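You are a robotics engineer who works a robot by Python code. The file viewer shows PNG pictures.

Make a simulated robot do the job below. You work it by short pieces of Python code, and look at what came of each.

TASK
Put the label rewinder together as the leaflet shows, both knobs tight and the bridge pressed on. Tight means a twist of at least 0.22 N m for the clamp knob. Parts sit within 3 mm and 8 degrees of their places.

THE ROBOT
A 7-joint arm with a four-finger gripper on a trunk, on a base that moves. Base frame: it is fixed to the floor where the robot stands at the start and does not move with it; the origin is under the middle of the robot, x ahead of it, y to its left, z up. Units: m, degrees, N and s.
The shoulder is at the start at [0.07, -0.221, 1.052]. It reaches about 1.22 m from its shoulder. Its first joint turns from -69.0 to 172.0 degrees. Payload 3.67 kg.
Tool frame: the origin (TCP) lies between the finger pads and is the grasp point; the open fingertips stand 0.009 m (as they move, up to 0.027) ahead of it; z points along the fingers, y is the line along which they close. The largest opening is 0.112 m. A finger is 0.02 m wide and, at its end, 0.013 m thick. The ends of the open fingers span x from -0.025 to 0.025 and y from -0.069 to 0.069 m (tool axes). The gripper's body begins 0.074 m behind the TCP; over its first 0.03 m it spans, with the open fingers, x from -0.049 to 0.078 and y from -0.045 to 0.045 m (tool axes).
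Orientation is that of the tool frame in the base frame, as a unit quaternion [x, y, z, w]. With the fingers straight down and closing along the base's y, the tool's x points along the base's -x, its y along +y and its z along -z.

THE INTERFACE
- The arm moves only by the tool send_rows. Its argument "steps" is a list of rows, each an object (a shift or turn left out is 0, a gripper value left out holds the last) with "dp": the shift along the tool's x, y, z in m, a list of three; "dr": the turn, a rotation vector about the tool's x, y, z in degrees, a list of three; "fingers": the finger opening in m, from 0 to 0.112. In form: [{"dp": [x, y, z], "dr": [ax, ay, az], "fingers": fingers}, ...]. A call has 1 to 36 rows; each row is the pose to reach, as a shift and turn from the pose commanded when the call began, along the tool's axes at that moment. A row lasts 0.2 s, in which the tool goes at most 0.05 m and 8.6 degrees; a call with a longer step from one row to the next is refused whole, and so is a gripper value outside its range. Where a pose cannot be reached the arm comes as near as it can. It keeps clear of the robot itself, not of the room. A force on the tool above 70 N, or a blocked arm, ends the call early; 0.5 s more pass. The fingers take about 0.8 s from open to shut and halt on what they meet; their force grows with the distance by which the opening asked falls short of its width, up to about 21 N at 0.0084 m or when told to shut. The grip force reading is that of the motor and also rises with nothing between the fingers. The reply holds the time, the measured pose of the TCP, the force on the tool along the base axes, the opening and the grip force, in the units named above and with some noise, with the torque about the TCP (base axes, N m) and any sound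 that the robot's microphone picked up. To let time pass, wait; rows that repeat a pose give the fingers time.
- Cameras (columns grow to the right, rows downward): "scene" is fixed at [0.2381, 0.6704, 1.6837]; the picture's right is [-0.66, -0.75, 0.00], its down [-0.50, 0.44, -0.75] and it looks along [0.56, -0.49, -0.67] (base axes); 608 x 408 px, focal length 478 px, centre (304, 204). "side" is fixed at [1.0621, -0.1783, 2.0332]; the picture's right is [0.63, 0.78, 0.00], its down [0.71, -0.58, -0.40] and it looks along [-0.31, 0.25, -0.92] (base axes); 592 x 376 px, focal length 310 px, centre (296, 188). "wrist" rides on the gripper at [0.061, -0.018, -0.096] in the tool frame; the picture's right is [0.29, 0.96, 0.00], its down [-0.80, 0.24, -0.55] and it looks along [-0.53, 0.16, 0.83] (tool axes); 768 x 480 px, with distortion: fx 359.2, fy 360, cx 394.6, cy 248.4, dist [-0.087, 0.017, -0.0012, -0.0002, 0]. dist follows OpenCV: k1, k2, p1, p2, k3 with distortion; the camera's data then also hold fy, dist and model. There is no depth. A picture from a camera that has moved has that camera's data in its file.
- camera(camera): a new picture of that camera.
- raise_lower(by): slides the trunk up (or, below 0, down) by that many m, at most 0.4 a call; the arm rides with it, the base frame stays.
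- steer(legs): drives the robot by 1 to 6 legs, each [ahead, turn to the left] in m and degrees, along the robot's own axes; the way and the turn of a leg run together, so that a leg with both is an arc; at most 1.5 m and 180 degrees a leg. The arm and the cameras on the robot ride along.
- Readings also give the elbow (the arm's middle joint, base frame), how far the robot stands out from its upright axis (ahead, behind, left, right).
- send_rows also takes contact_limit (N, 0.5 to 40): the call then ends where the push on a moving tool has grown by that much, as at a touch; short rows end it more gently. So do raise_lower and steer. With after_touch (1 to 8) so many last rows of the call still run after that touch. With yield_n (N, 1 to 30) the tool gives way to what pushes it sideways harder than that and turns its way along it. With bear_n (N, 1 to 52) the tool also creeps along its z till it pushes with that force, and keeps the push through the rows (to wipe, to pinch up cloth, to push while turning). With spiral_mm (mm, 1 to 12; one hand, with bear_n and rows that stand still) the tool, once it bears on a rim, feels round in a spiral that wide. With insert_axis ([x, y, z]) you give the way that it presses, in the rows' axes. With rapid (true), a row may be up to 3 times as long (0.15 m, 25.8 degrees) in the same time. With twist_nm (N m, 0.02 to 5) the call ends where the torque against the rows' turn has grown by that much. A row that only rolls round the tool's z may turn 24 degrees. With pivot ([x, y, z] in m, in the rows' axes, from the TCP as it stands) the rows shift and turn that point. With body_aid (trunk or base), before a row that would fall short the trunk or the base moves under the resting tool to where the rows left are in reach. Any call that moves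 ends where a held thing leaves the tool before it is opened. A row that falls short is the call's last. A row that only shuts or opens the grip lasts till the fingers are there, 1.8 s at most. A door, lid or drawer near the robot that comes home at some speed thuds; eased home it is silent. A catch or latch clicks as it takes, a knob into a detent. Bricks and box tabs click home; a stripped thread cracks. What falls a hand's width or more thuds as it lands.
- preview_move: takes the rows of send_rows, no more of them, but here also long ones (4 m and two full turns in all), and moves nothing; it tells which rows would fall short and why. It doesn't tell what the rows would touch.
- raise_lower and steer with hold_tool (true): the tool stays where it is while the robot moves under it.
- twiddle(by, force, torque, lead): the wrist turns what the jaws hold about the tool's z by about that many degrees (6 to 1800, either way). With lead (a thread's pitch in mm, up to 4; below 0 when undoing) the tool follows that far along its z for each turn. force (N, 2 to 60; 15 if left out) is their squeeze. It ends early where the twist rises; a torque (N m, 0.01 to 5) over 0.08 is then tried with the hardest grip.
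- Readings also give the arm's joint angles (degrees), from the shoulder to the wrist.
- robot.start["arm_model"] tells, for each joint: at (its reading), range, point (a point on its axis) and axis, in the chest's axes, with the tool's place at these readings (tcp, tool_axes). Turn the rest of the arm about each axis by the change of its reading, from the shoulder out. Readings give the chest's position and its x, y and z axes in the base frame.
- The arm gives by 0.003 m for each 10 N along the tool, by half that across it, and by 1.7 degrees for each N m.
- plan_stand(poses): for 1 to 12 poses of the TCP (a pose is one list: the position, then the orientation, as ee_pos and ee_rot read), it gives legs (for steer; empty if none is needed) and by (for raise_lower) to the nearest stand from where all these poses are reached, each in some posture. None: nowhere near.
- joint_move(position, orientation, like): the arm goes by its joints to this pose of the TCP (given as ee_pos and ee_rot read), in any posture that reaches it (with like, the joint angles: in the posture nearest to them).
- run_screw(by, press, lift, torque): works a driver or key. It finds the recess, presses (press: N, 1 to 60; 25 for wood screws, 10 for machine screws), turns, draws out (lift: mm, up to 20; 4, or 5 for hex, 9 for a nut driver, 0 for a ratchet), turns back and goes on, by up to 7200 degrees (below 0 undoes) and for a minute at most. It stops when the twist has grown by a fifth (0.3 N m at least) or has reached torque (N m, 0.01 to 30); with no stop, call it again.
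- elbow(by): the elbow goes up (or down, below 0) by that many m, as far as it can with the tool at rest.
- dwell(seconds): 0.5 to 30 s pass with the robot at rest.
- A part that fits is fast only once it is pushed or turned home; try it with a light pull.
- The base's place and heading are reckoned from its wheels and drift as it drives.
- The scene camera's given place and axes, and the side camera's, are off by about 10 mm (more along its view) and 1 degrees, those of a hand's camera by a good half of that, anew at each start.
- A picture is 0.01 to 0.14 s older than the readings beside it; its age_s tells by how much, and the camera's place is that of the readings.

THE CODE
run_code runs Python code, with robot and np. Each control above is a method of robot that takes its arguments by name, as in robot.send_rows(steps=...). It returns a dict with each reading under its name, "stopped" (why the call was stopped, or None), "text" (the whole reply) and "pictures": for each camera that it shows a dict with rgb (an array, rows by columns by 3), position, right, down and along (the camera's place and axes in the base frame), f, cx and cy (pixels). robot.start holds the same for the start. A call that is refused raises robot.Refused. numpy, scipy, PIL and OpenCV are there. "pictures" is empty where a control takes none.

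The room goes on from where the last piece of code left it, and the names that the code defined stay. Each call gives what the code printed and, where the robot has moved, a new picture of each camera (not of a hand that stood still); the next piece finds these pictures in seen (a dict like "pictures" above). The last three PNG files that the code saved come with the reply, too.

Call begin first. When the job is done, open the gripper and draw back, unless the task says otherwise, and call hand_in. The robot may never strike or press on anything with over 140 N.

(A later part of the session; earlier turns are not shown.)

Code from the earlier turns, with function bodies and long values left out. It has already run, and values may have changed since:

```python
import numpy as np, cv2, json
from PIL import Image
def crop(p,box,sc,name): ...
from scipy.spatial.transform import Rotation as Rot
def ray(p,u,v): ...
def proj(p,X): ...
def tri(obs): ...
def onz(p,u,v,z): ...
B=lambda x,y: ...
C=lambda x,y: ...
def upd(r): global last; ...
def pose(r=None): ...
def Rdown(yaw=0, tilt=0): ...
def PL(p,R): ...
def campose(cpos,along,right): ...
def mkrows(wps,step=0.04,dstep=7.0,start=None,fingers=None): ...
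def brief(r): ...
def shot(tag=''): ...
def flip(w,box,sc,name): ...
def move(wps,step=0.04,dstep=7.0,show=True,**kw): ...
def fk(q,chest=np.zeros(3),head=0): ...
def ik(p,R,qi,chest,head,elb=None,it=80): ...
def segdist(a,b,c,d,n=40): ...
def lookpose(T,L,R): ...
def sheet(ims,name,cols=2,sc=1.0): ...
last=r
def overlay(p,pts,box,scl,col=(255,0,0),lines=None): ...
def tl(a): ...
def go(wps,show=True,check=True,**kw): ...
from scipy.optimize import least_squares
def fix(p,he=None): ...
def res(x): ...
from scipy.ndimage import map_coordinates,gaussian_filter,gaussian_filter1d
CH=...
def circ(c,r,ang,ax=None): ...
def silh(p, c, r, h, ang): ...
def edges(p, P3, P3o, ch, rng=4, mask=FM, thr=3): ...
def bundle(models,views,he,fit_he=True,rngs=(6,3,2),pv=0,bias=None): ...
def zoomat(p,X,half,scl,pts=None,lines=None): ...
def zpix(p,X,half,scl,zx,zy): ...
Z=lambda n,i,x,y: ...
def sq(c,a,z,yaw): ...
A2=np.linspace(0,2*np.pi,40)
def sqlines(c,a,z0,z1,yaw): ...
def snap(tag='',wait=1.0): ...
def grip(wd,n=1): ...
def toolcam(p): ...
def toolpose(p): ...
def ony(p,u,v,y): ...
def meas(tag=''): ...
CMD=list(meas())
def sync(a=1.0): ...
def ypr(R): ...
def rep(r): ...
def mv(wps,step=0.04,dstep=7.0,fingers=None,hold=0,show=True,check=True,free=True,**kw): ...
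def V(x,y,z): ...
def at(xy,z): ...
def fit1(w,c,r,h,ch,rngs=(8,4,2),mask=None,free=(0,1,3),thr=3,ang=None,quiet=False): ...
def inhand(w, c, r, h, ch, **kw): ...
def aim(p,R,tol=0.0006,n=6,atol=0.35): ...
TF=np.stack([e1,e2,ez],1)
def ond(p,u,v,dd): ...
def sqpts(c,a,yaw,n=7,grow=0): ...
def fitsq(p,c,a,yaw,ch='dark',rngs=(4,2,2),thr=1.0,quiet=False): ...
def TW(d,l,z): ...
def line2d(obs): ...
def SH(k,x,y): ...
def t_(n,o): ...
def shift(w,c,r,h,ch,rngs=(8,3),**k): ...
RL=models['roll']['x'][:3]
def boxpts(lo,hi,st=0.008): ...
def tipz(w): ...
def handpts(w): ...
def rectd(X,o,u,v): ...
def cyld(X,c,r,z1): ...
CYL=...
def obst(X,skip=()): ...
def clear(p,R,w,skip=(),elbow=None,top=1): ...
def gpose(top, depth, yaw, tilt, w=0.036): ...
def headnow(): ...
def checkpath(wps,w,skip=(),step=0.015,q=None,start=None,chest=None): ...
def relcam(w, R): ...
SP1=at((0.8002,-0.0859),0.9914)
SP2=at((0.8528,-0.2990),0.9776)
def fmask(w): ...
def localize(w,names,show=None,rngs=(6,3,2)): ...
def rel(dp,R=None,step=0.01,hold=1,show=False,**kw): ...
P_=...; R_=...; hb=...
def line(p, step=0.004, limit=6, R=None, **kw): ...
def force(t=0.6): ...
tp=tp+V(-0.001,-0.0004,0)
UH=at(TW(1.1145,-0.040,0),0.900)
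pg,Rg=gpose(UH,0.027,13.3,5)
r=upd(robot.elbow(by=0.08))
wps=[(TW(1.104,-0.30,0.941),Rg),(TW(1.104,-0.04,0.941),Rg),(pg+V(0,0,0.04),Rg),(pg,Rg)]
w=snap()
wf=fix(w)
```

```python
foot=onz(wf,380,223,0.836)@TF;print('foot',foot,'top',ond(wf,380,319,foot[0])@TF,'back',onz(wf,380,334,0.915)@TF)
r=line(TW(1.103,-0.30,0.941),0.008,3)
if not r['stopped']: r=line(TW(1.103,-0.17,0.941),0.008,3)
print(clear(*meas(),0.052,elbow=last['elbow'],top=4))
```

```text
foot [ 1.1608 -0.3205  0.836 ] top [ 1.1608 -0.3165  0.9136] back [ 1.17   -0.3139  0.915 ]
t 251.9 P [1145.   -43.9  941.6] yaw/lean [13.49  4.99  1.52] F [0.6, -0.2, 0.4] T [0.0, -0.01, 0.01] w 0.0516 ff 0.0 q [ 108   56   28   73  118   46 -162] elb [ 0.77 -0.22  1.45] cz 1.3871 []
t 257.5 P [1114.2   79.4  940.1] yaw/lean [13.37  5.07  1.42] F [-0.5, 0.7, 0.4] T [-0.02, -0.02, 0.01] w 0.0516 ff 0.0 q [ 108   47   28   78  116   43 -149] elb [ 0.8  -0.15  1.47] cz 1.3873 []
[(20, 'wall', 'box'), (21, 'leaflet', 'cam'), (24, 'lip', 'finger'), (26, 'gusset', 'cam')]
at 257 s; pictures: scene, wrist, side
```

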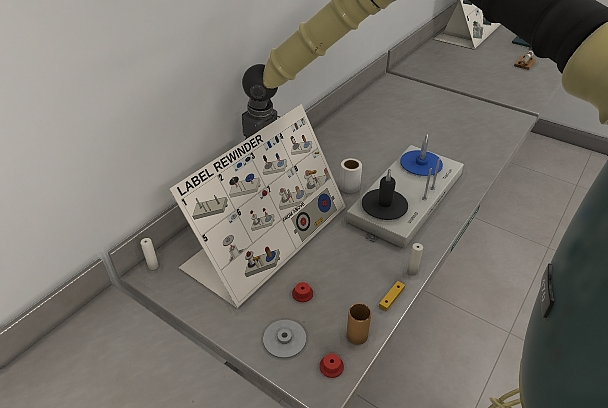

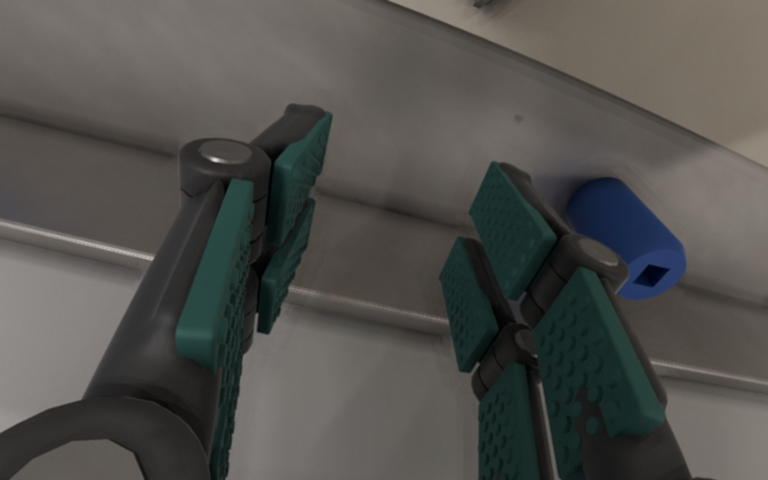

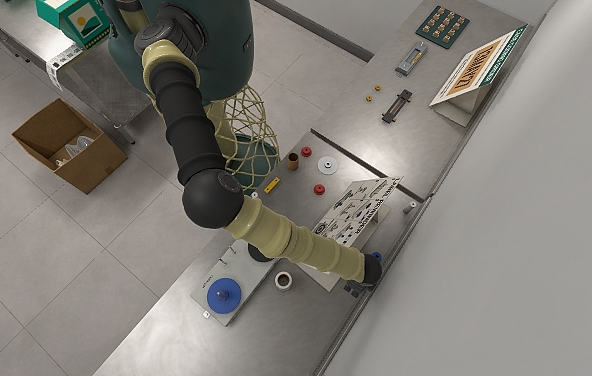

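```python
w=snap();print(onz(fix(w),651,275,0.900)@TF)
r=line(TW(1.106,-0.04,0.941),0.008,3)
print(clear(*meas(),0.052,elbow=last['elbow'],top=4))
w=snap();wf=fix(w)
Image.fromarray(overlay(wf,None,(250,50,550,350),3.5,lines=[circ(UH-[0,0,0.004],0.019,A2),circ(at(UH,0.836),0.019,A2),sq(UH,0.0126,0.9,13)])).save('a.png')
```

```text
[ 1.1146 -0.0422  0.9   ]
t 264.3 P [1086.9  208.8  941.3] yaw/lean [13.44  5.06  1.48] F [0.0, -0.4, 0.4] T [-0.01, 0.01, 0.01] w 0.0516 ff 0.1 q [ 107   37   29   79  116   42 -139] elb [ 0.81 -0.06  1.48] cz 1.3879 []
[(17, 'wall', 'box'), (19, 'leaflet', 'cam'), (22, 'lip', 'finger'), (71, 'gusset', 'cam')]
at 265 s; pictures: scene, wrist, side, a.png
```

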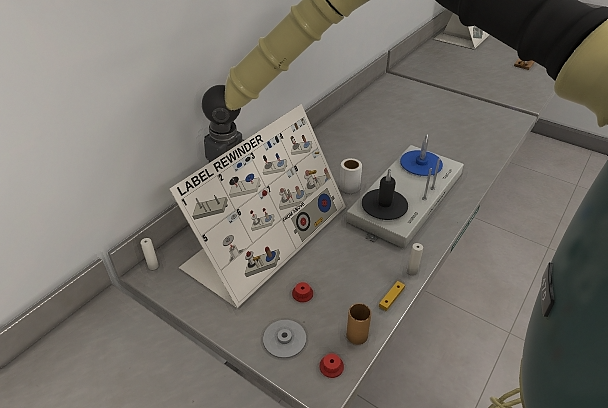

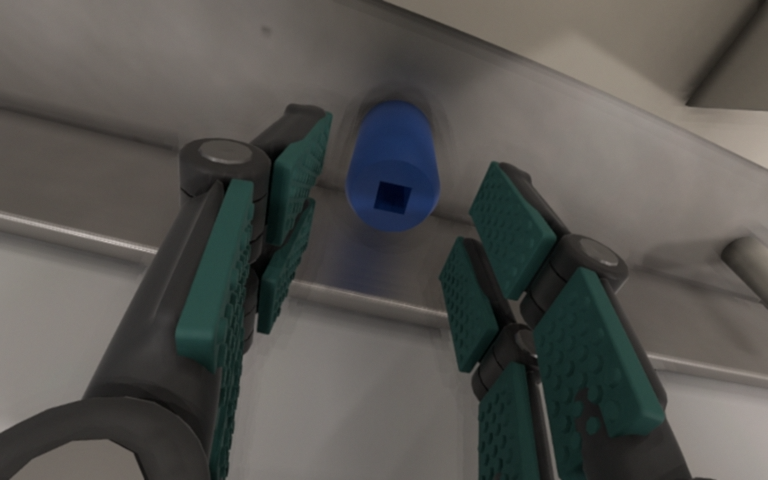

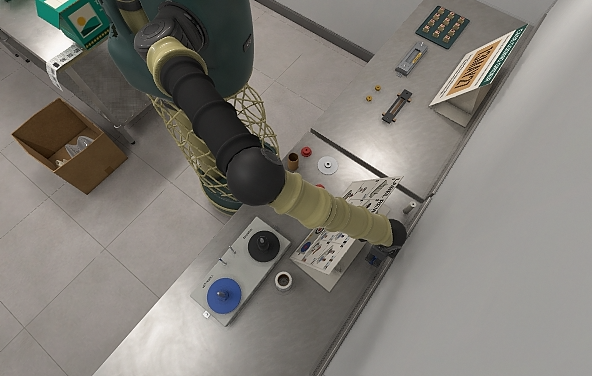

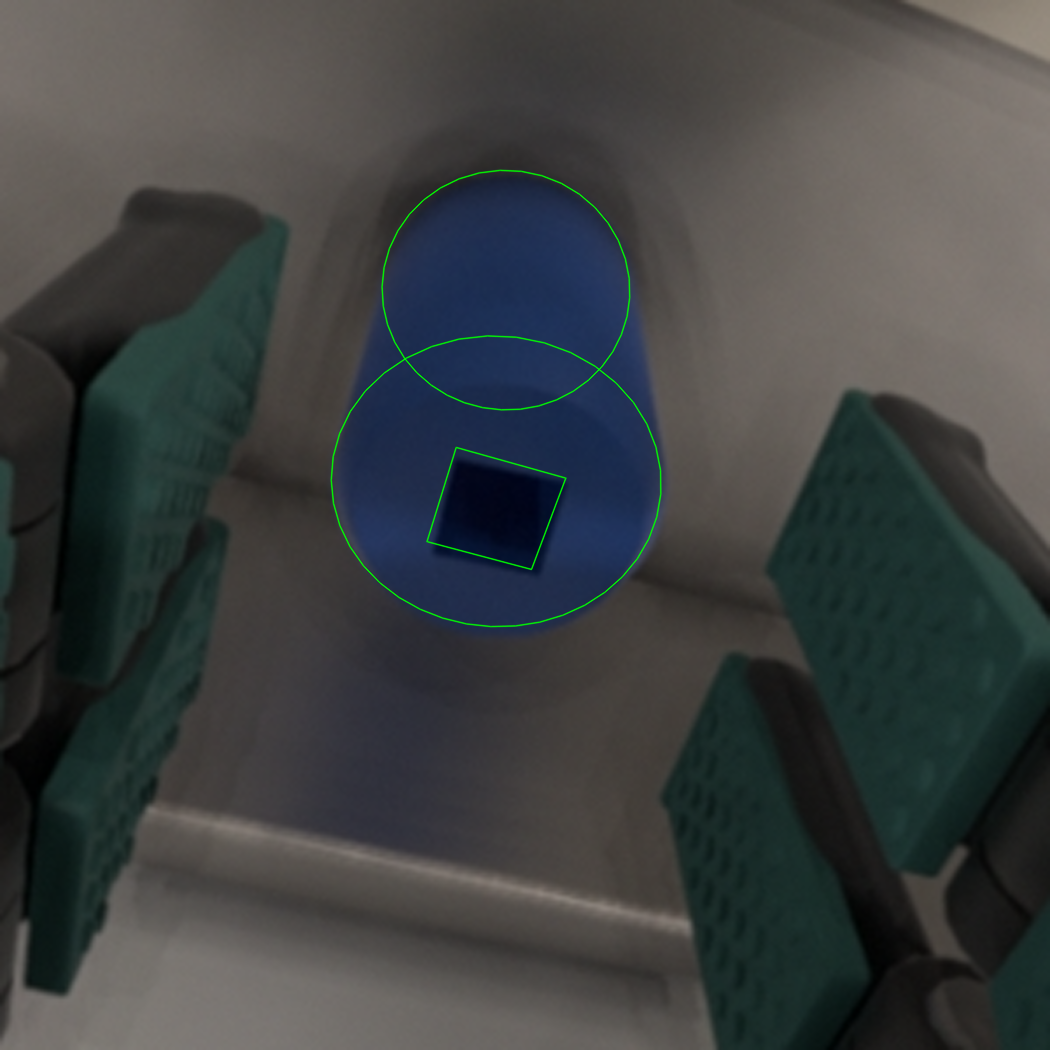

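```python
from scipy.spatial import ConvexHull
A3=np.linspace(0,2*np.pi,120,endpoint=False)
def rings(x,prof):
    # x: top centre (3), lean rotvec x,y ; prof: (depth below top, radius)
    R=Rot.from_rotvec([x[3],x[4],0]);return np.vstack([x[:3]+R.apply(circ([0,0,-d],r,A3)) for d,r in prof])
def hull(p,x,prof):
    u=proj(p,rings(x,prof));return u[ConvexHull(u).vertices]
def sdist(H,e):
    d=np.roll(H,-1,0)-H;n=np.stack([d[:,1],-d[:,0]],1);n/=np.linalg.norm(n,axis=1)[:,None]
    return ((e[:,None]-H[None])*n[None]).sum(2).max(1)
def fitcyl(p,x,prof,ch,free=(0,1,2),rngs=(6,3,2),thr=3,mask=None,quiet=False):
    x=np.r_[x,0,0][:5].astype(float);free=list(free);img=gaussian_filter(CH[ch](p['rgb'].astype(float)),0.6)
    for rng in rngs:
        H=hull(p,x,prof);Hc=np.vstack([H,H[:1]]);L=np.r_[0,np.cumsum(np.linalg.norm(np.diff(Hc,axis=0),axis=1))];t=np.arange(0,L[-1],2.)
        u=np.stack([np.interp(t,L,Hc[:,0]),np.interp(t,L,Hc[:,1])],1);tg=np.roll(u,-1,0)-np.roll(u,1,0);n=np.stack([tg[:,1],-tg[:,0]],1);n/=np.linalg.norm(n,axis=1)[:,None]
        s_=np.arange(-rng-1,rng+1.01,0.25);g=u[:,None]+s_[None,:,None]*n[:,None];pr=map_coordinates(img,[g[...,1],g[...,0]],order=1,mode='nearest')
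        d=-gaussian_filter1d(pr,2,axis=1,order=1)*4;k=4+np.argmax(d[:,4:-4],1);i=np.arange(len(u));a,b,c=d[i,k-1],d[i,k],d[i,k+1]
        e=u+(s_[k]+0.25*np.clip(0.5*(a-c)/(a-2*b+c-1e-9),-1,1))[:,None]*n
        ok=(b>thr)&(k>4)&(k<len(s_)-5)&(e[:,0]>3)&(e[:,0]<764)&(e[:,1]>3)&(e[:,1]<476)
        if mask is not None:ok&=mask[np.clip(e[:,1],0,479).astype(int),np.clip(e[:,0],0,767).astype(int)]>0
        e=e[ok]
        def res(z):
            y=x.copy();y[free]=z;return sdist(hull(p,y,prof),e)
        f=least_squares(res,x[free],loss='cauchy',f_scale=0.5,x_scale=np.array([.001,.001,.001,.02,.02])[free],diff_step=None,jac='2-point');x[free]=f.x
    if not quiet:print('cyl',np.round(x[:3]*1000,2),'lean',np.round(np.degrees(x[3:]),2),'n',len(e),'inl',(abs(f.fun)<0.6).sum())
    return x
def drawcyl(p,x,prof,box=(250,50,550,350),scl=3.5,extra=[]):
    Rr=rings(x,prof).reshape(len(prof),-1,3);return overlay(p,None,box,scl,lines=[np.vstack([r,r[:1]]) for r in Rr]+extra)
HUB=[(0,0.017),(0.004,0.019),(0.064,0.019)]
Rm=toolpose(w)[1];Ravg=Rg
q=fix(relcam(w,Rg));xh=fitcyl(q,UH-CMD[0]+V(0.001,0,0),HUB,'blue')
c,a,yw=fitsq(q,xh[:3],0.0126,13,'bdark')
Image.fromarray(drawcyl(q,xh,HUB,extra=[sq(c,a,xh[2],yw)])).save('a.png')
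print('hub by cmd',(CMD[0]+xh[:3])*1000,UH*1000,ypr(CMD[1]),ypr(Rg))
```

```text
cyl [  7.76   2.89 -41.04] lean [0. 0.] n 182 inl 164
square [ 8.4   3.28 12.62 16.13] n 28 rms 0.07
hub by cmd [1094.4079  212.7069  899.9595] [1094.9335  211.7331  900.    ] [13.34  4.91  1.25] [13.3   4.86  1.15]
at 265 s; pictures: a.png
```

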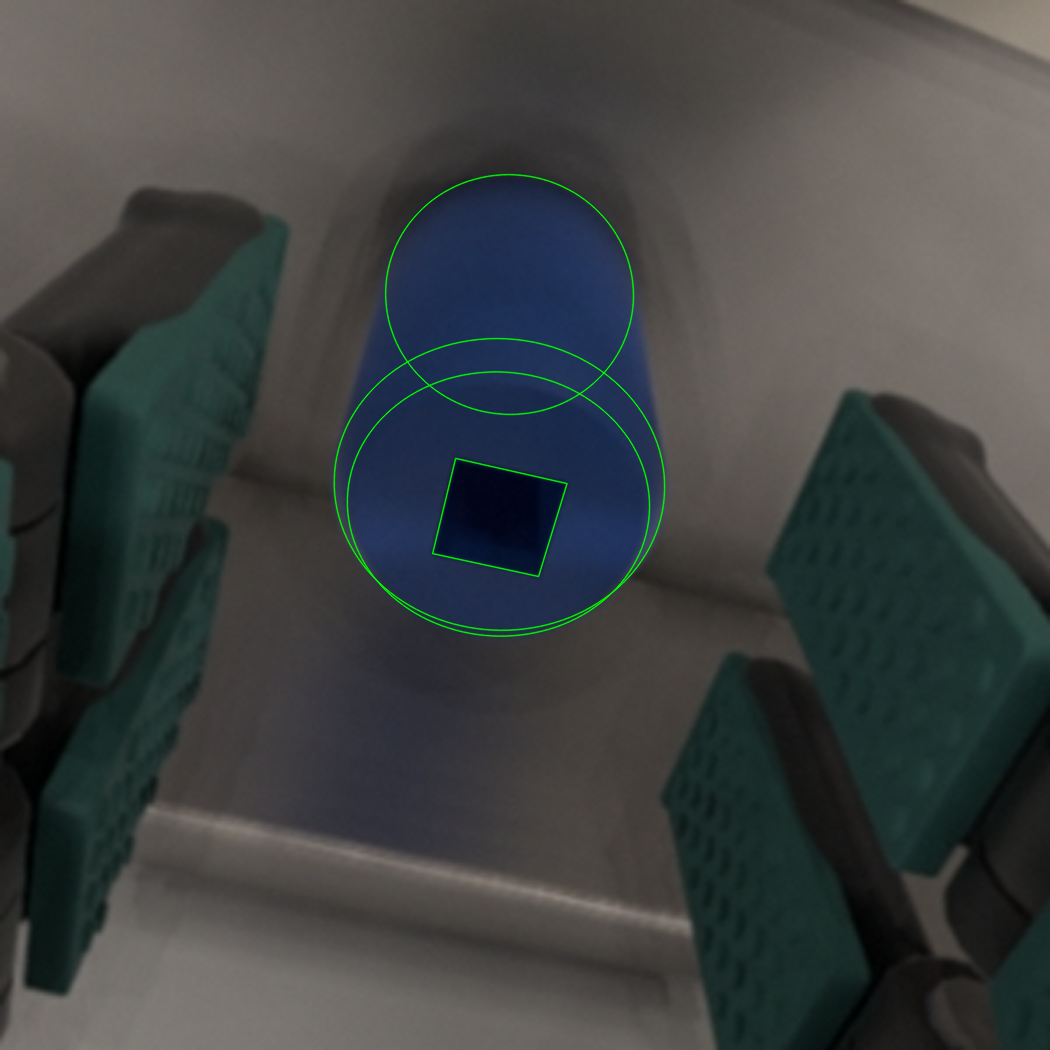

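```python
UHn=at(CMD[0][:2]+0.5*(xh[:2]+c),0.900);pg,Rg=gpose(UHn,0.027,13.3,5)
r=line(pg+V(0,0,0.036),0.003,3,R=Rg)
if not r['stopped']: r=line(pg,0.004,3)
assert not r['stopped']
print(clear(*meas(),0.052,elbow=last['elbow'],top=4))
w0=snap();q0_=fix(relcam(w0,Rg));x0=fitcyl(q0_,UHn-pg,HUB,'blue');s0=fitsq(q0_,x0[:3],0.0126,16,'bdark')
r=upd(robot.send_rows(steps=[{'fingers':f} for f in(0.046,0.042,0.038,0.034,0.0)]));rep(r)
w1=snap();q1=fix(relcam(w1,Rg));x1=fitcyl(q1,x0,HUB,'blue',mask=fmask(w1));s1=fitsq(q1,x1[:3],0.0126,16,'bdark')
sheet([drawcyl(q0_,x0,HUB,(250,80,550,380),3,[sq(*s0[:2],x0[2],s0[2])]),drawcyl(q1,x1,HUB,(250,80,550,380),3,[sq(*s1[:2],x1[2],s1[2])])],'a.png')
```

```text
t 266.4 P [1095.3  211.1  936.9] yaw/lean [13.48  4.97  1.39] F [0.1, 0.5, -0.4] T [-0.02, 0.01, 0.03] w 0.0516 ff 0.1 q [ 105   37   30   77  117   43 -140] elb [ 0.82 -0.05  1.47] cz 1.3879 []
t 268.7 P [1095.5  210.7  898.6] yaw/lean [13.42  4.98  1.42] F [-0.6, -0.3, -1.0] T [-0.01, 0.01, 0.03] w 0.0516 ff 0.1 q [ 102   36   31   74  116   41 -140] elb [ 0.82 -0.04  1.45] cz 1.3879 []
[(8, 'wall', 'box'), (13, 'lip', 'finger'), (26, 'leaflet', 'forearm'), (31, 'table', 'finger')]
cyl [-0.13  0.66  0.26] lean [0. 0.] n 237 inl 170
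square [ 0.51  1.08 12.66 16.36] n 28 rms 0.14
t 271.3 P [1095.9  210.   899.9] yaw/lean [13.47  5.14  1.29] F [0.1, -0.1, -0.7] T [0.02, -0.01, 0.0] w 0.0374 ff 20.8 q [ 102   36   31   74  116   41 -140] elb [ 0.82 -0.05  1.45] cz 1.3879 ['mean force: [-0.12, 0.05, 0.18]']
cyl [ 0.2  -0.01 -0.23] lean [0. 0.] n 184 inl 147
square [ 0.84  0.26 12.7  16.59] n 28 rms 0.1
at 272 s; pictures: scene, wrist, side, a.png
```

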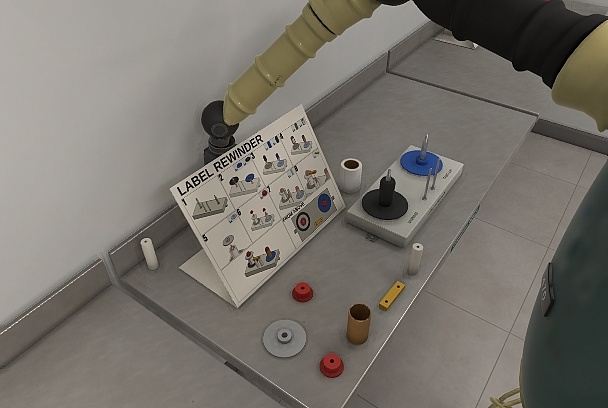

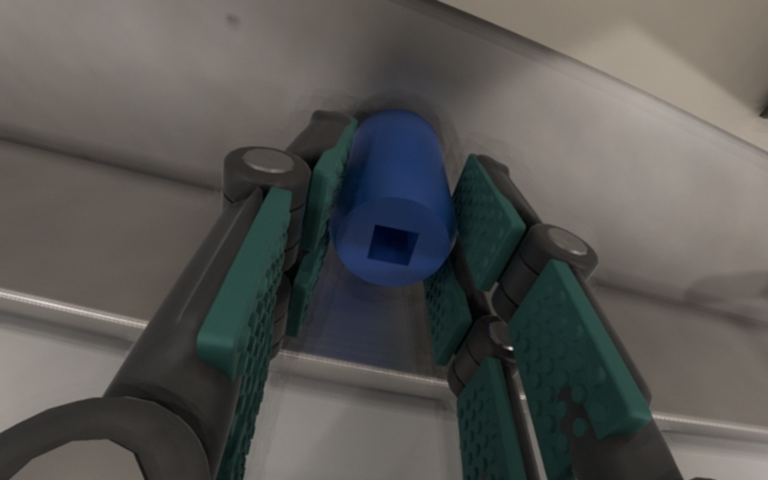

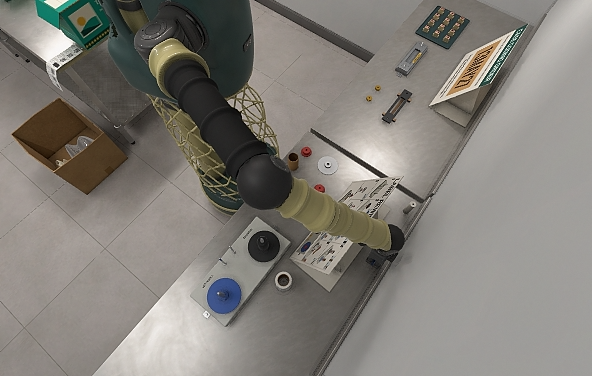

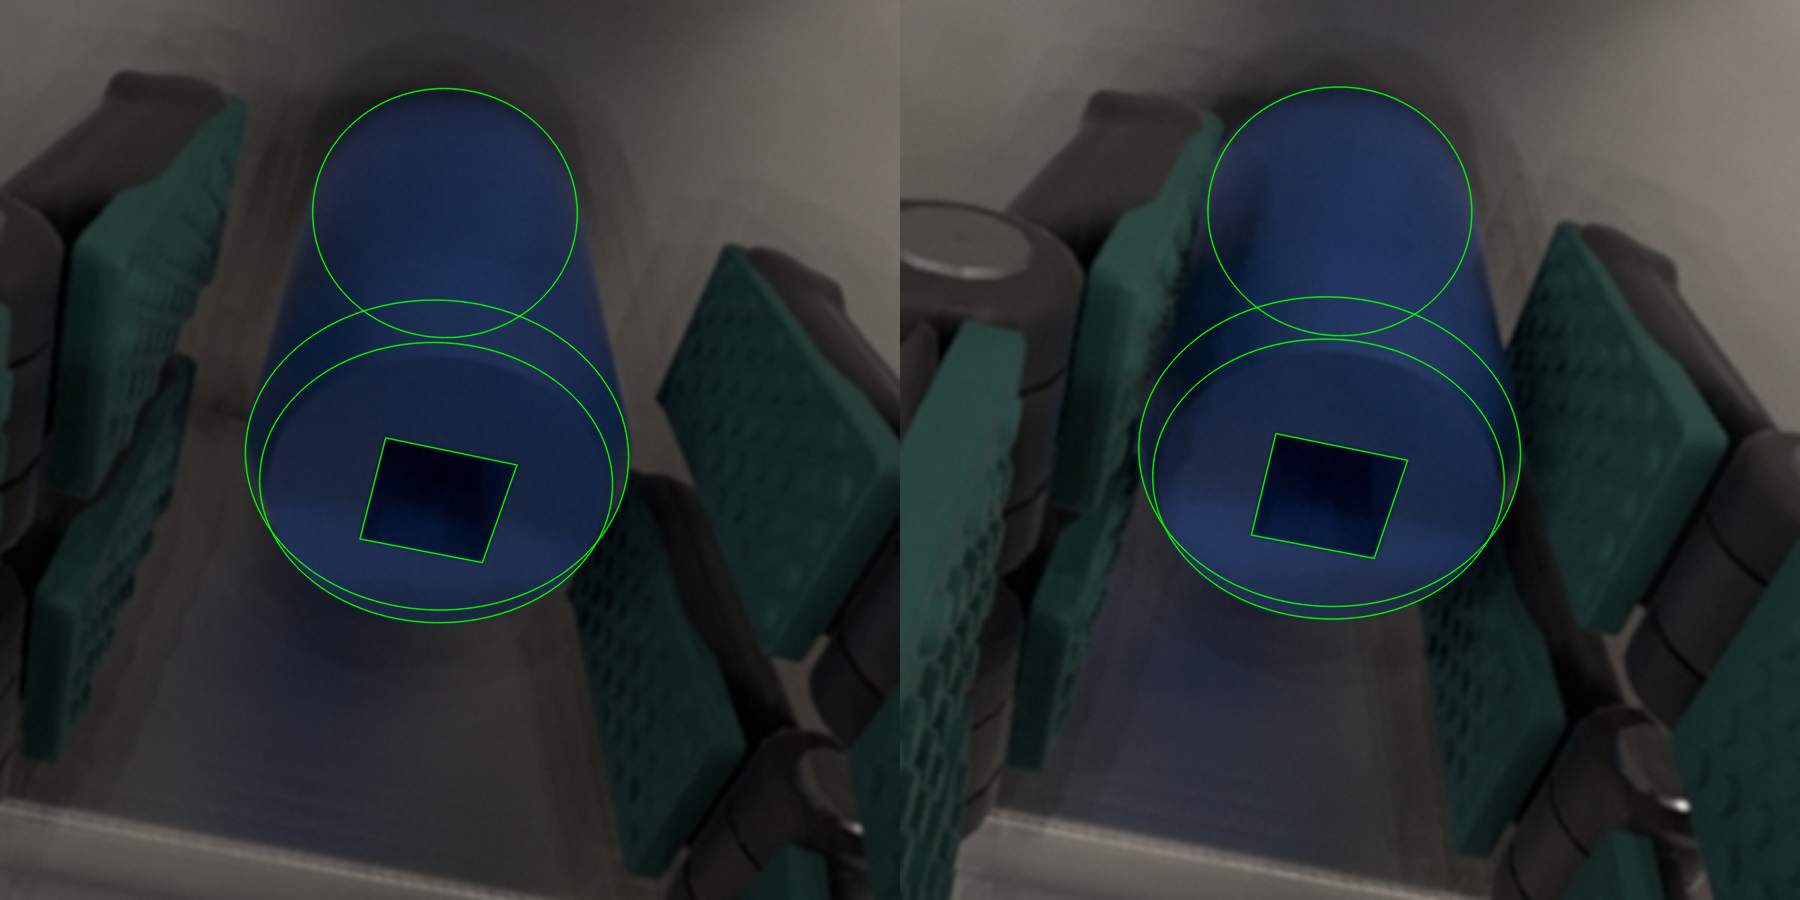

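```python
r=line(TW(1.106,-0.04,0.932),0.005,4)
if not r['stopped']: r=line(TW(1.104,-0.30,0.932),0.008,4)
assert not r['stopped']
mv([(TW(1.08,-0.37,0.96),Rg),(TW(1.0,-0.42,1.09),Rg)],step=0.02,hold=1)
w2=snap();q2=fix(relcam(w2,Rg));x2=fitcyl(q2,x1,HUB,'blue',mask=fmask(w2));s2=fitsq(q2,x2[:3],0.0126,16,'bdark')
```

```text
t 274.3 P [1087.7  207.4  931.2] yaw/lean [13.46  5.14  1.27] F [0.4, 0.1, -1.1] T [0.02, 0.03, 0.05] w 0.0374 ff 20.4 q [ 106   37   29   78  117   42 -139] elb [ 0.81 -0.06  1.47] cz 1.3843 []
t 285.2 P [1144.2  -47.4  930.7] yaw/lean [13.43  5.11  1.23] F [-0.2, -0.7, -0.1] T [0.02, -0.03, 0.01] w 0.0374 ff 20.7 q [ 107   55   29   72  117   45 -162] elb [ 0.78 -0.22  1.44] cz 1.3861 []
t 288.9 P [1067.7 -186.6 1089.6] yaw/lean [13.36  5.23  1.25] F [0.1, -0.1, -0.5] T [0.0, -0.01, -0.01] w 0.0374 ff 20.4 q [ 149   78   14   92   97   67 -158] elb [ 0.63 -0.4   1.47] cz 1.3873 []
cyl [ 0.23  0.05 -0.48] lean [0. 0.] n 141 inl 123
square [ 1.03  0.36 12.76 16.5 ] n 28 rms 0.09
at 290 s; pictures: scene, wrist, side
```

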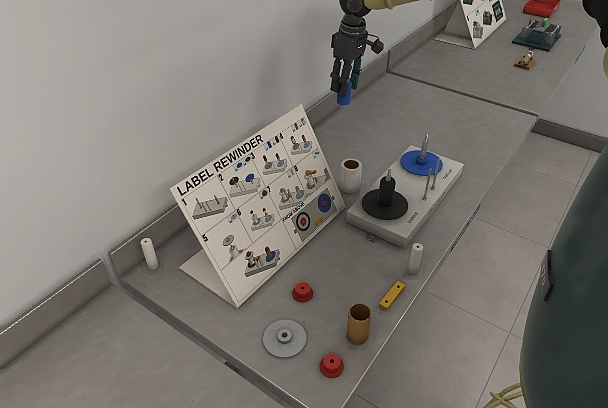

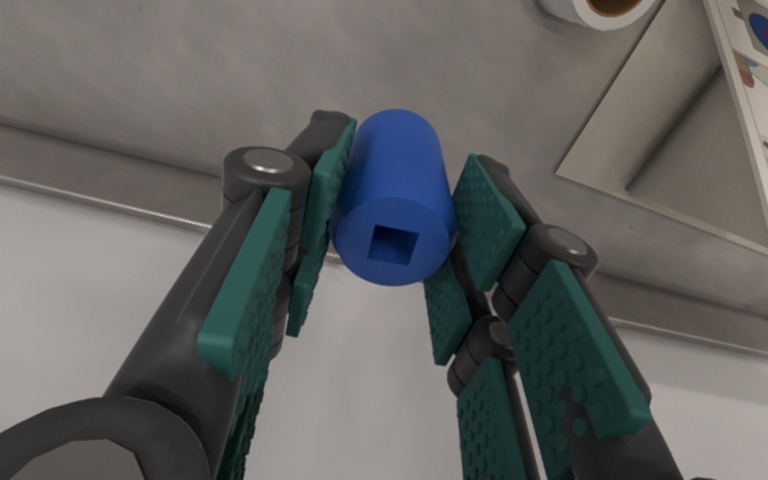

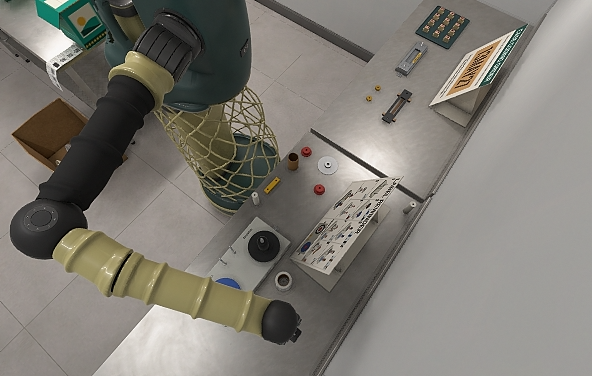

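```python
r=upd(robot.elbow(by=-0.09));rep(r)
rot=Rot.from_euler('z',-180-2.5,degrees=True);Rp=rot*Rg
hoff=rot.apply(V(0.0003,0.0001,0.0003));tp=SP2-hoff
Rmid=Rot.from_euler('z',-90,degrees=True)*Rg
mv([(TW(0.88,-0.48,1.09),Rmid),(at(tp,1.08),Rp)],dstep=8,hold=1)
mv((at(tp,1.05),Rp),step=0.02,hold=1)
w=snap();P_,R_=localize(w,['fl1','fl2','roller1_hole','brA','brB'])
hb=P_+(R_*Rp.inv()).apply(hoff-[0,0,0.064]);print('  hub bottom - spindle',(hb-SP2)*1000,'CMD',CMD[0]*1000,ypr(CMD[1]),ypr(Rp))
```

```text
t 293.4 P [1067.1 -186.3 1090.7] yaw/lean [13.34  5.16  1.18] F [-0.3, 0.6, -0.1] T [-0.01, 0.02, -0.01] w 0.0374 ff 20.4 q [ 118   85   55   92   89   78 -158] elb [ 0.62 -0.42  1.38] cz 1.3677 []
Traceback (most recent call last):
  File "code54", line 6, in <module>
    mv([(TW(0.88,-0.48,1.09),Rmid),(at(tp,1.08),Rp)],dstep=8,hold=1)
    ~~^^^^^^^^^^^^^^^^^^^^^^^^^^^^^^^^^^^^^^^^^^^^^^^^^^^^^^^^^^^^^^
  File "code20", line 20, in mv
    if 'every row is in reach' not in pv: raise Exception(pv)
                                          ^^^^^^^^^^^^^^^^^^^
Exception: would fall short: row 24, 25 (row 24: joint 7 at its end (1 is at the shoulder); short by 0.005 m and 168.0 degrees; another posture of the arm reaches the last pose; with body_aid the robot looks for a place from which the rows are in reach)
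at 293 s; pictures: scene, wrist, side
```

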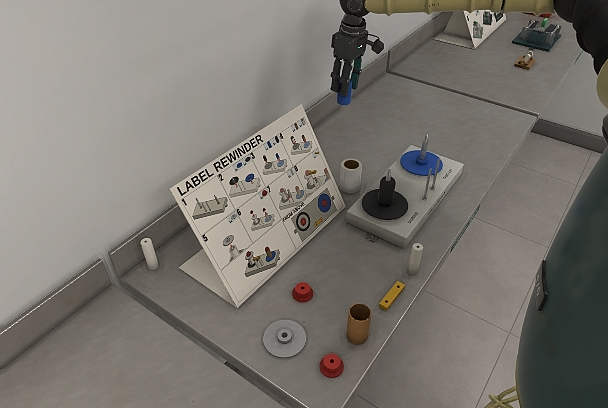

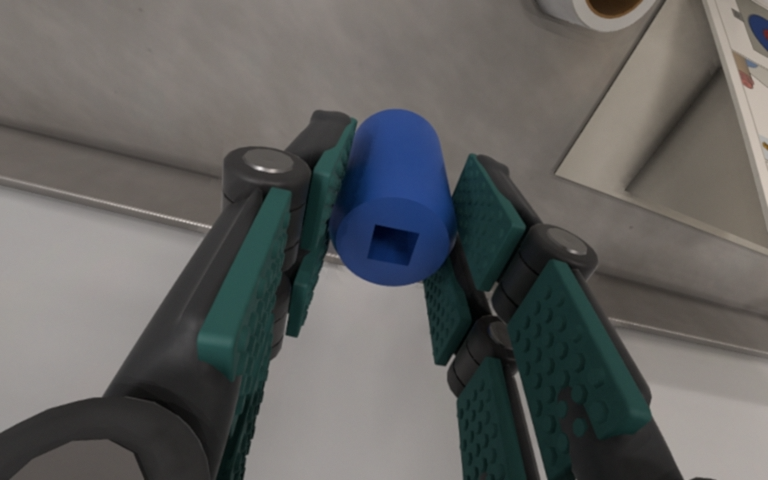

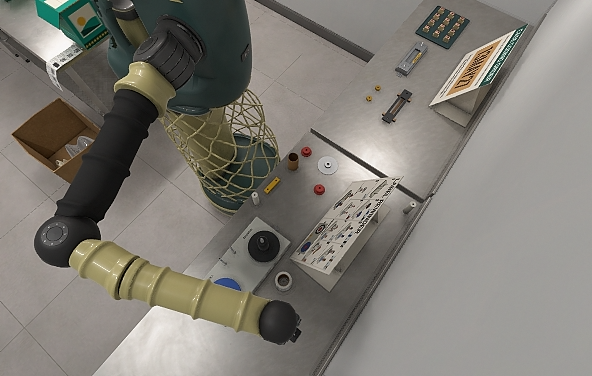

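```python
mv([(TW(0.88,-0.48,1.09),Rmid)],dstep=8)
mv([(at(tp,1.08),Rp)],dstep=8,hold=1)
mv((at(tp,1.05),Rp),step=0.02,hold=1)
w=snap();P_,R_=localize(w,['fl1','fl2','roller1_hole','brA','brB'])
hb=P_+(R_*Rp.inv()).apply(hoff-[0,0,0.064]);print('  hub bottom - spindle',(hb-SP2)*1000,'CMD',CMD[0]*1000,ypr(CMD[1]),ypr(Rp))
```

```text
t 296.8 P [ 966.3 -273.2 1090.2] yaw/lean [-76.79   1.26  -4.83] F [0.2, 0.1, -0.3] T [0.01, -0.02, -0.01] w 0.0374 ff 20.7 q [122 100  58 103  79  93 -69] elb [ 0.53 -0.47  1.32] cz 1.3682 []
t 300.6 P [ 853.1 -300.9 1080.8] yaw/lean [-168.95   -4.81   -0.95] F [-0.2, 0.6, -0.7] T [0.02, 0.01, -0.01] w 0.0374 ff 20.5 q [124 113  61 111  80 101  20] elb [ 0.44 -0.5   1.26] cz 1.369 []
t 302.1 P [ 852.3 -299.1 1050.3] yaw/lean [-169.39   -4.91   -0.9 ] F [-0.3, -0.4, -1.3] T [-0.04, 0.03, -0.01] w 0.0374 ff 21.0 q [123 113  58 111  79  98  21] elb [ 0.43 -0.5   1.26] cz 1.3691 []
loc [ 852.5 -297.4 1050.1] [-169.36   -4.95   -0.9 ] corr [ 0.4  1.4 -0.5] [-0.01  0.02  0.06] [('fl1', 32, 0.1), ('fl2', 37, 0.07)]
  hub bottom - spindle [-0.6755  1.5758  8.7642] CMD [ 852.8228 -298.9643 1050.0883] [-169.27   -4.91   -0.92] [-169.2    -4.91   -0.94]
at 303 s; pictures: scene, wrist, side
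```

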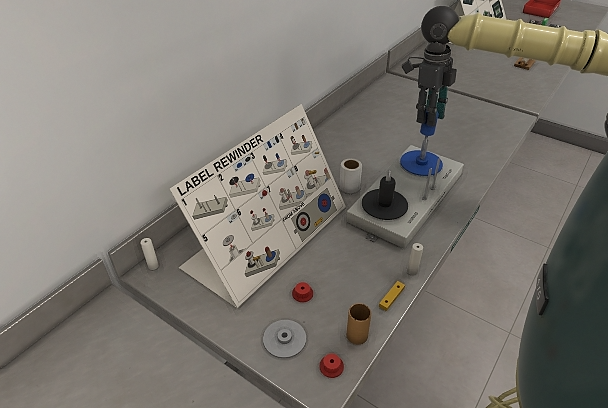

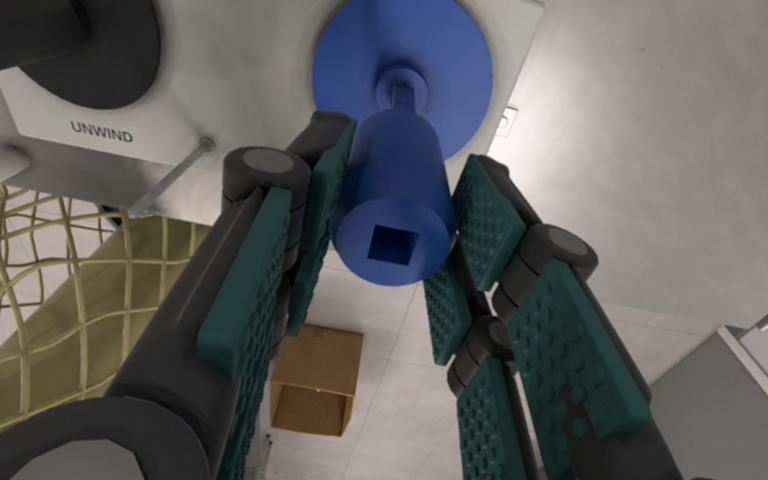

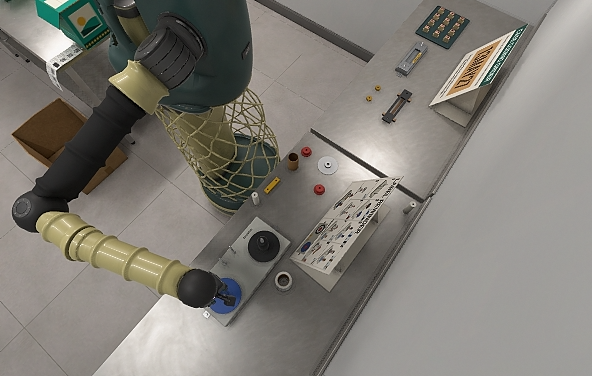

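```python
CMD[0]=P_.copy();CMD[1]=CMD[1]*Rot.from_rotvec(0.5*(CMD[1].inv()*R_).as_rotvec())
mv((at(tp,1.046),Rp),hold=1,show=False,check=False,free=False)
w=snap(wait=0.5);P_,R_=localize(w,['fl1','fl2']);hb=P_+(R_*Rp.inv()).apply(hoff-[0,0,0.064]);print('  hub bottom - spindle',(hb-SP2)*1000)
r=line(at(tp,1.0),0.003,6);F=force()
```

```text
loc [ 853.6 -300.1 1045.8] [-169.37   -5.03   -0.91] corr [0.7 0.9 0.2] [-0.02 -0.01  0.04] [('fl1', 32, 0.08), ('fl2', 36, 0.04)]
  hub bottom - spindle [ 0.3849 -1.1967  4.538 ]
t 307.7 P [ 853.5 -299.6  999.5] yaw/lean [-169.36   -4.94   -0.72] F [-0.5, 3.9, -0.2] T [0.17, 0.07, 0.0] w 0.0374 ff 20.1 q [123 112  52 108  78  92  20] elb [ 0.43 -0.5   1.26] cz 1.3685 []
mean F [-0.56, 1.1, -0.78] T [0.07, -0.03, 0.01]
at 308 s; pictures: scene, wrist, side
```

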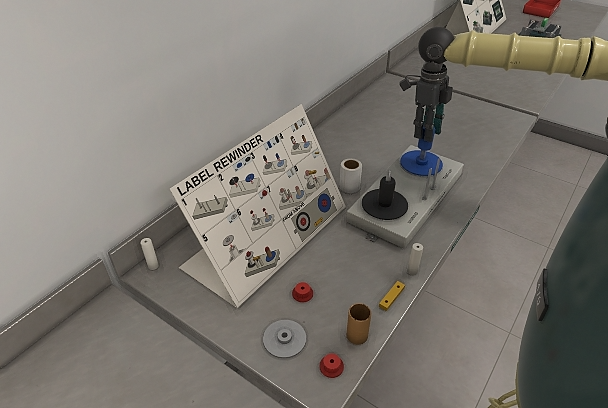

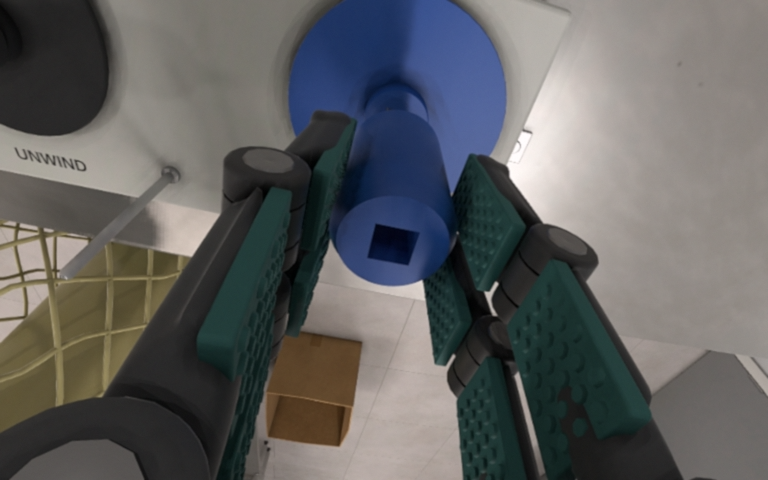

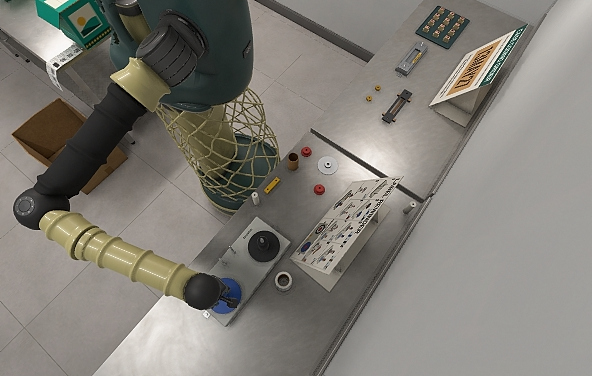

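```python
tp=tp+V(-0.0002,0.0006,0)
r=line(at(tp,0.969),0.004,8)
if not r['stopped']:
    r=line(at(tp,0.954),0.002,6);force()
    if CMD[0][2]<0.963:
        r=grip(0.056,2)
        mv((at(tp,1.08),Rp),step=0.03,hold=1)
        w=snap();fitsq(fix(w),at(SP2,0.960),0.0126,13.9,'bdark');fit1(w,at(SP2,0.8834),0.0597,0.003,'blue',free=(0,1,2))
```

```text
t 310.4 P [ 853.  -299.1  967.7] yaw/lean [-169.36   -4.92   -0.78] F [-2.0, 3.1, -1.0] T [0.04, 0.02, 0.01] w 0.0374 ff 20.6 q [122 112  48 106  78  88  19] elb [ 0.44 -0.5   1.26] cz 1.3679 []
t 311.6 P [ 853.6 -299.4  962. ] yaw/lean [-169.42   -5.02   -0.93] F [-3.0, 1.5, -1.5] T [-0.03, 0.04, -0.01] w 0.0374 ff 20.7 q [122 112  48 106  77  87  19] elb [ 0.44 -0.5   1.26] cz 1.3691 ["stopped in row 4: the force on the tool changed by as much as was asked; the commanded pose now lies on the row's line, as far along as the tool got"]
mean F [-2.99, 1.4, -1.83] T [-0.04, 0.08, 0.0]
t 315.0 P [ 856.1 -301.  1081.8] yaw/lean [-169.05   -4.96   -1.  ] F [0.7, -0.1, 0.9] T [0.02, -0.01, 0.0] w 0.0564 ff 0.1 q [123 112  61 110  81 101  20] elb [ 0.44 -0.5   1.26] cz 1.3698 []
square [ 852.47 -300.34   12.6    13.7 ] n 24 rms 0.11
fit [ 852.22 -299.95  882.75   59.7 ] n 58 inl 58
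at 316 s; pictures: scene, wrist, side
```

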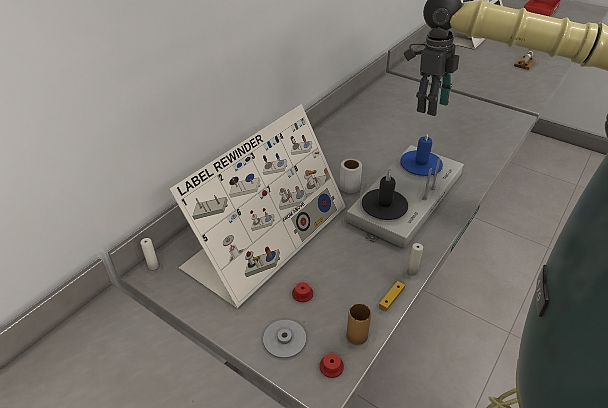

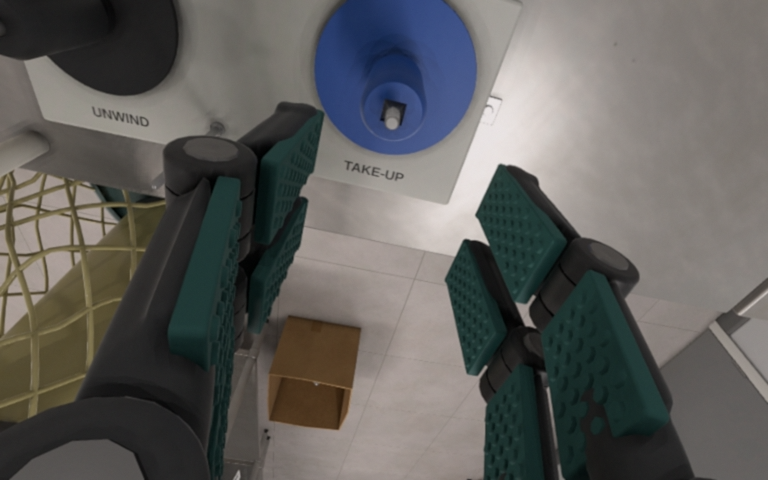

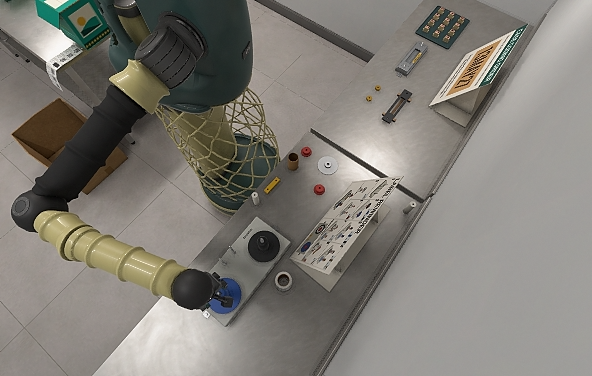

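```python
CYL['hub2']=(SP2,0.019,0.961)
pg,Rg=gpose(RL,0.038,-275,0,0.06)
wps=[(TW(0.87,-0.38,1.09),Rdown(-240)),(at(pg,1.04),Rg),(at(pg,0.955),Rg),(pg,Rg)]
checkpath(wps,0.078,('roll',))
mv(wps[:2],fingers=0.078);mv(wps[2],step=0.02,hold=1)
ROLL=[(0,0.03),(0.080,0.03)]
w=snap();q=fix(relcam(w,Rg));x=fit1(relcam(w,Rg),RL-CMD[0],0.021,0,'brown');x2=fit1(relcam(w,Rg),x[:3],0.030,0.08,'light',mask=fmask(w))
Image.fromarray(drawcyl(q,np.r_[x[:3],0,0],ROLL,extra=[circ(x[:3],x[3],A2)])).save('a.png');print((CMD[0]+x[:3]-RL)*1000)
```

```text
seg [ 0.87 -0.38  1.09] min 84 ('sp2', 'finger') end [(122, 'sp2', 'finger'), (122, 'leaflet', 'finger'), (129, 'hub2', 'finger')] q [127.  97.  50. 109.  85.  88. 103.] elb [ 0.56 -0.48  1.33] 0.0
seg [ 0.898 -0.317  1.04 ] min 69 ('leaflet', 'finger') end [(69, 'leaflet', 'finger'), (93, 'sp1', 'finger'), (95, 'hub1', 'finger')] q [123.  87.  43. 108.  87.  77. 145.] elb [ 0.62 -0.44  1.37] 0.0
seg [ 0.898 -0.317  0.955] min 48 ('leaflet', 'box') end [(48, 'leaflet', 'box'), (60, 'fl1', 'finger'), (71, 'hub1', 'link')] q [116.  83.  39. 105.  86.  65. 146.] elb [ 0.64 -0.42  1.38] 0.0
seg [ 0.898 -0.317  0.904] min 35 ('fl1', 'finger') end [(35, 'fl1', 'finger'), (39, 'leaflet', 'box'), (43, 'table', 'finger')] q [111.  80.  37. 102.  87.  58. 147.] elb [ 0.67 -0.4   1.38] 0.0
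t 319.8 P [ 944.1 -106.6 1042.4] yaw/lean [85.04  0.23  0.02] F [-0.1, -0.5, -0.3] T [-0.01, 0.0, 0.04] w 0.0776 ff 0.0 q [124  88  44 107  87  77 143] elb [ 0.6  -0.43  1.37] cz 1.3701 []
t 322.0 P [ 946.6 -109.1  955. ] yaw/lean [85.01  0.02 -0.08] F [0.4, -0.4, -0.3] T [0.02, 0.08, 0.01] w 0.0769 ff 0.1 q [117  84  38 104  87  66 144] elb [ 0.63 -0.41  1.37] cz 1.3685 []
fit [ -0.4    1.18 -38.6   21.18] n 72 inl 72
fit [ -0.5    1.05 -38.6   28.39] n 72 inl 61
[-0.2743  0.4521  0.    ]
at 323 s; pictures: scene, wrist, side, a.png
```

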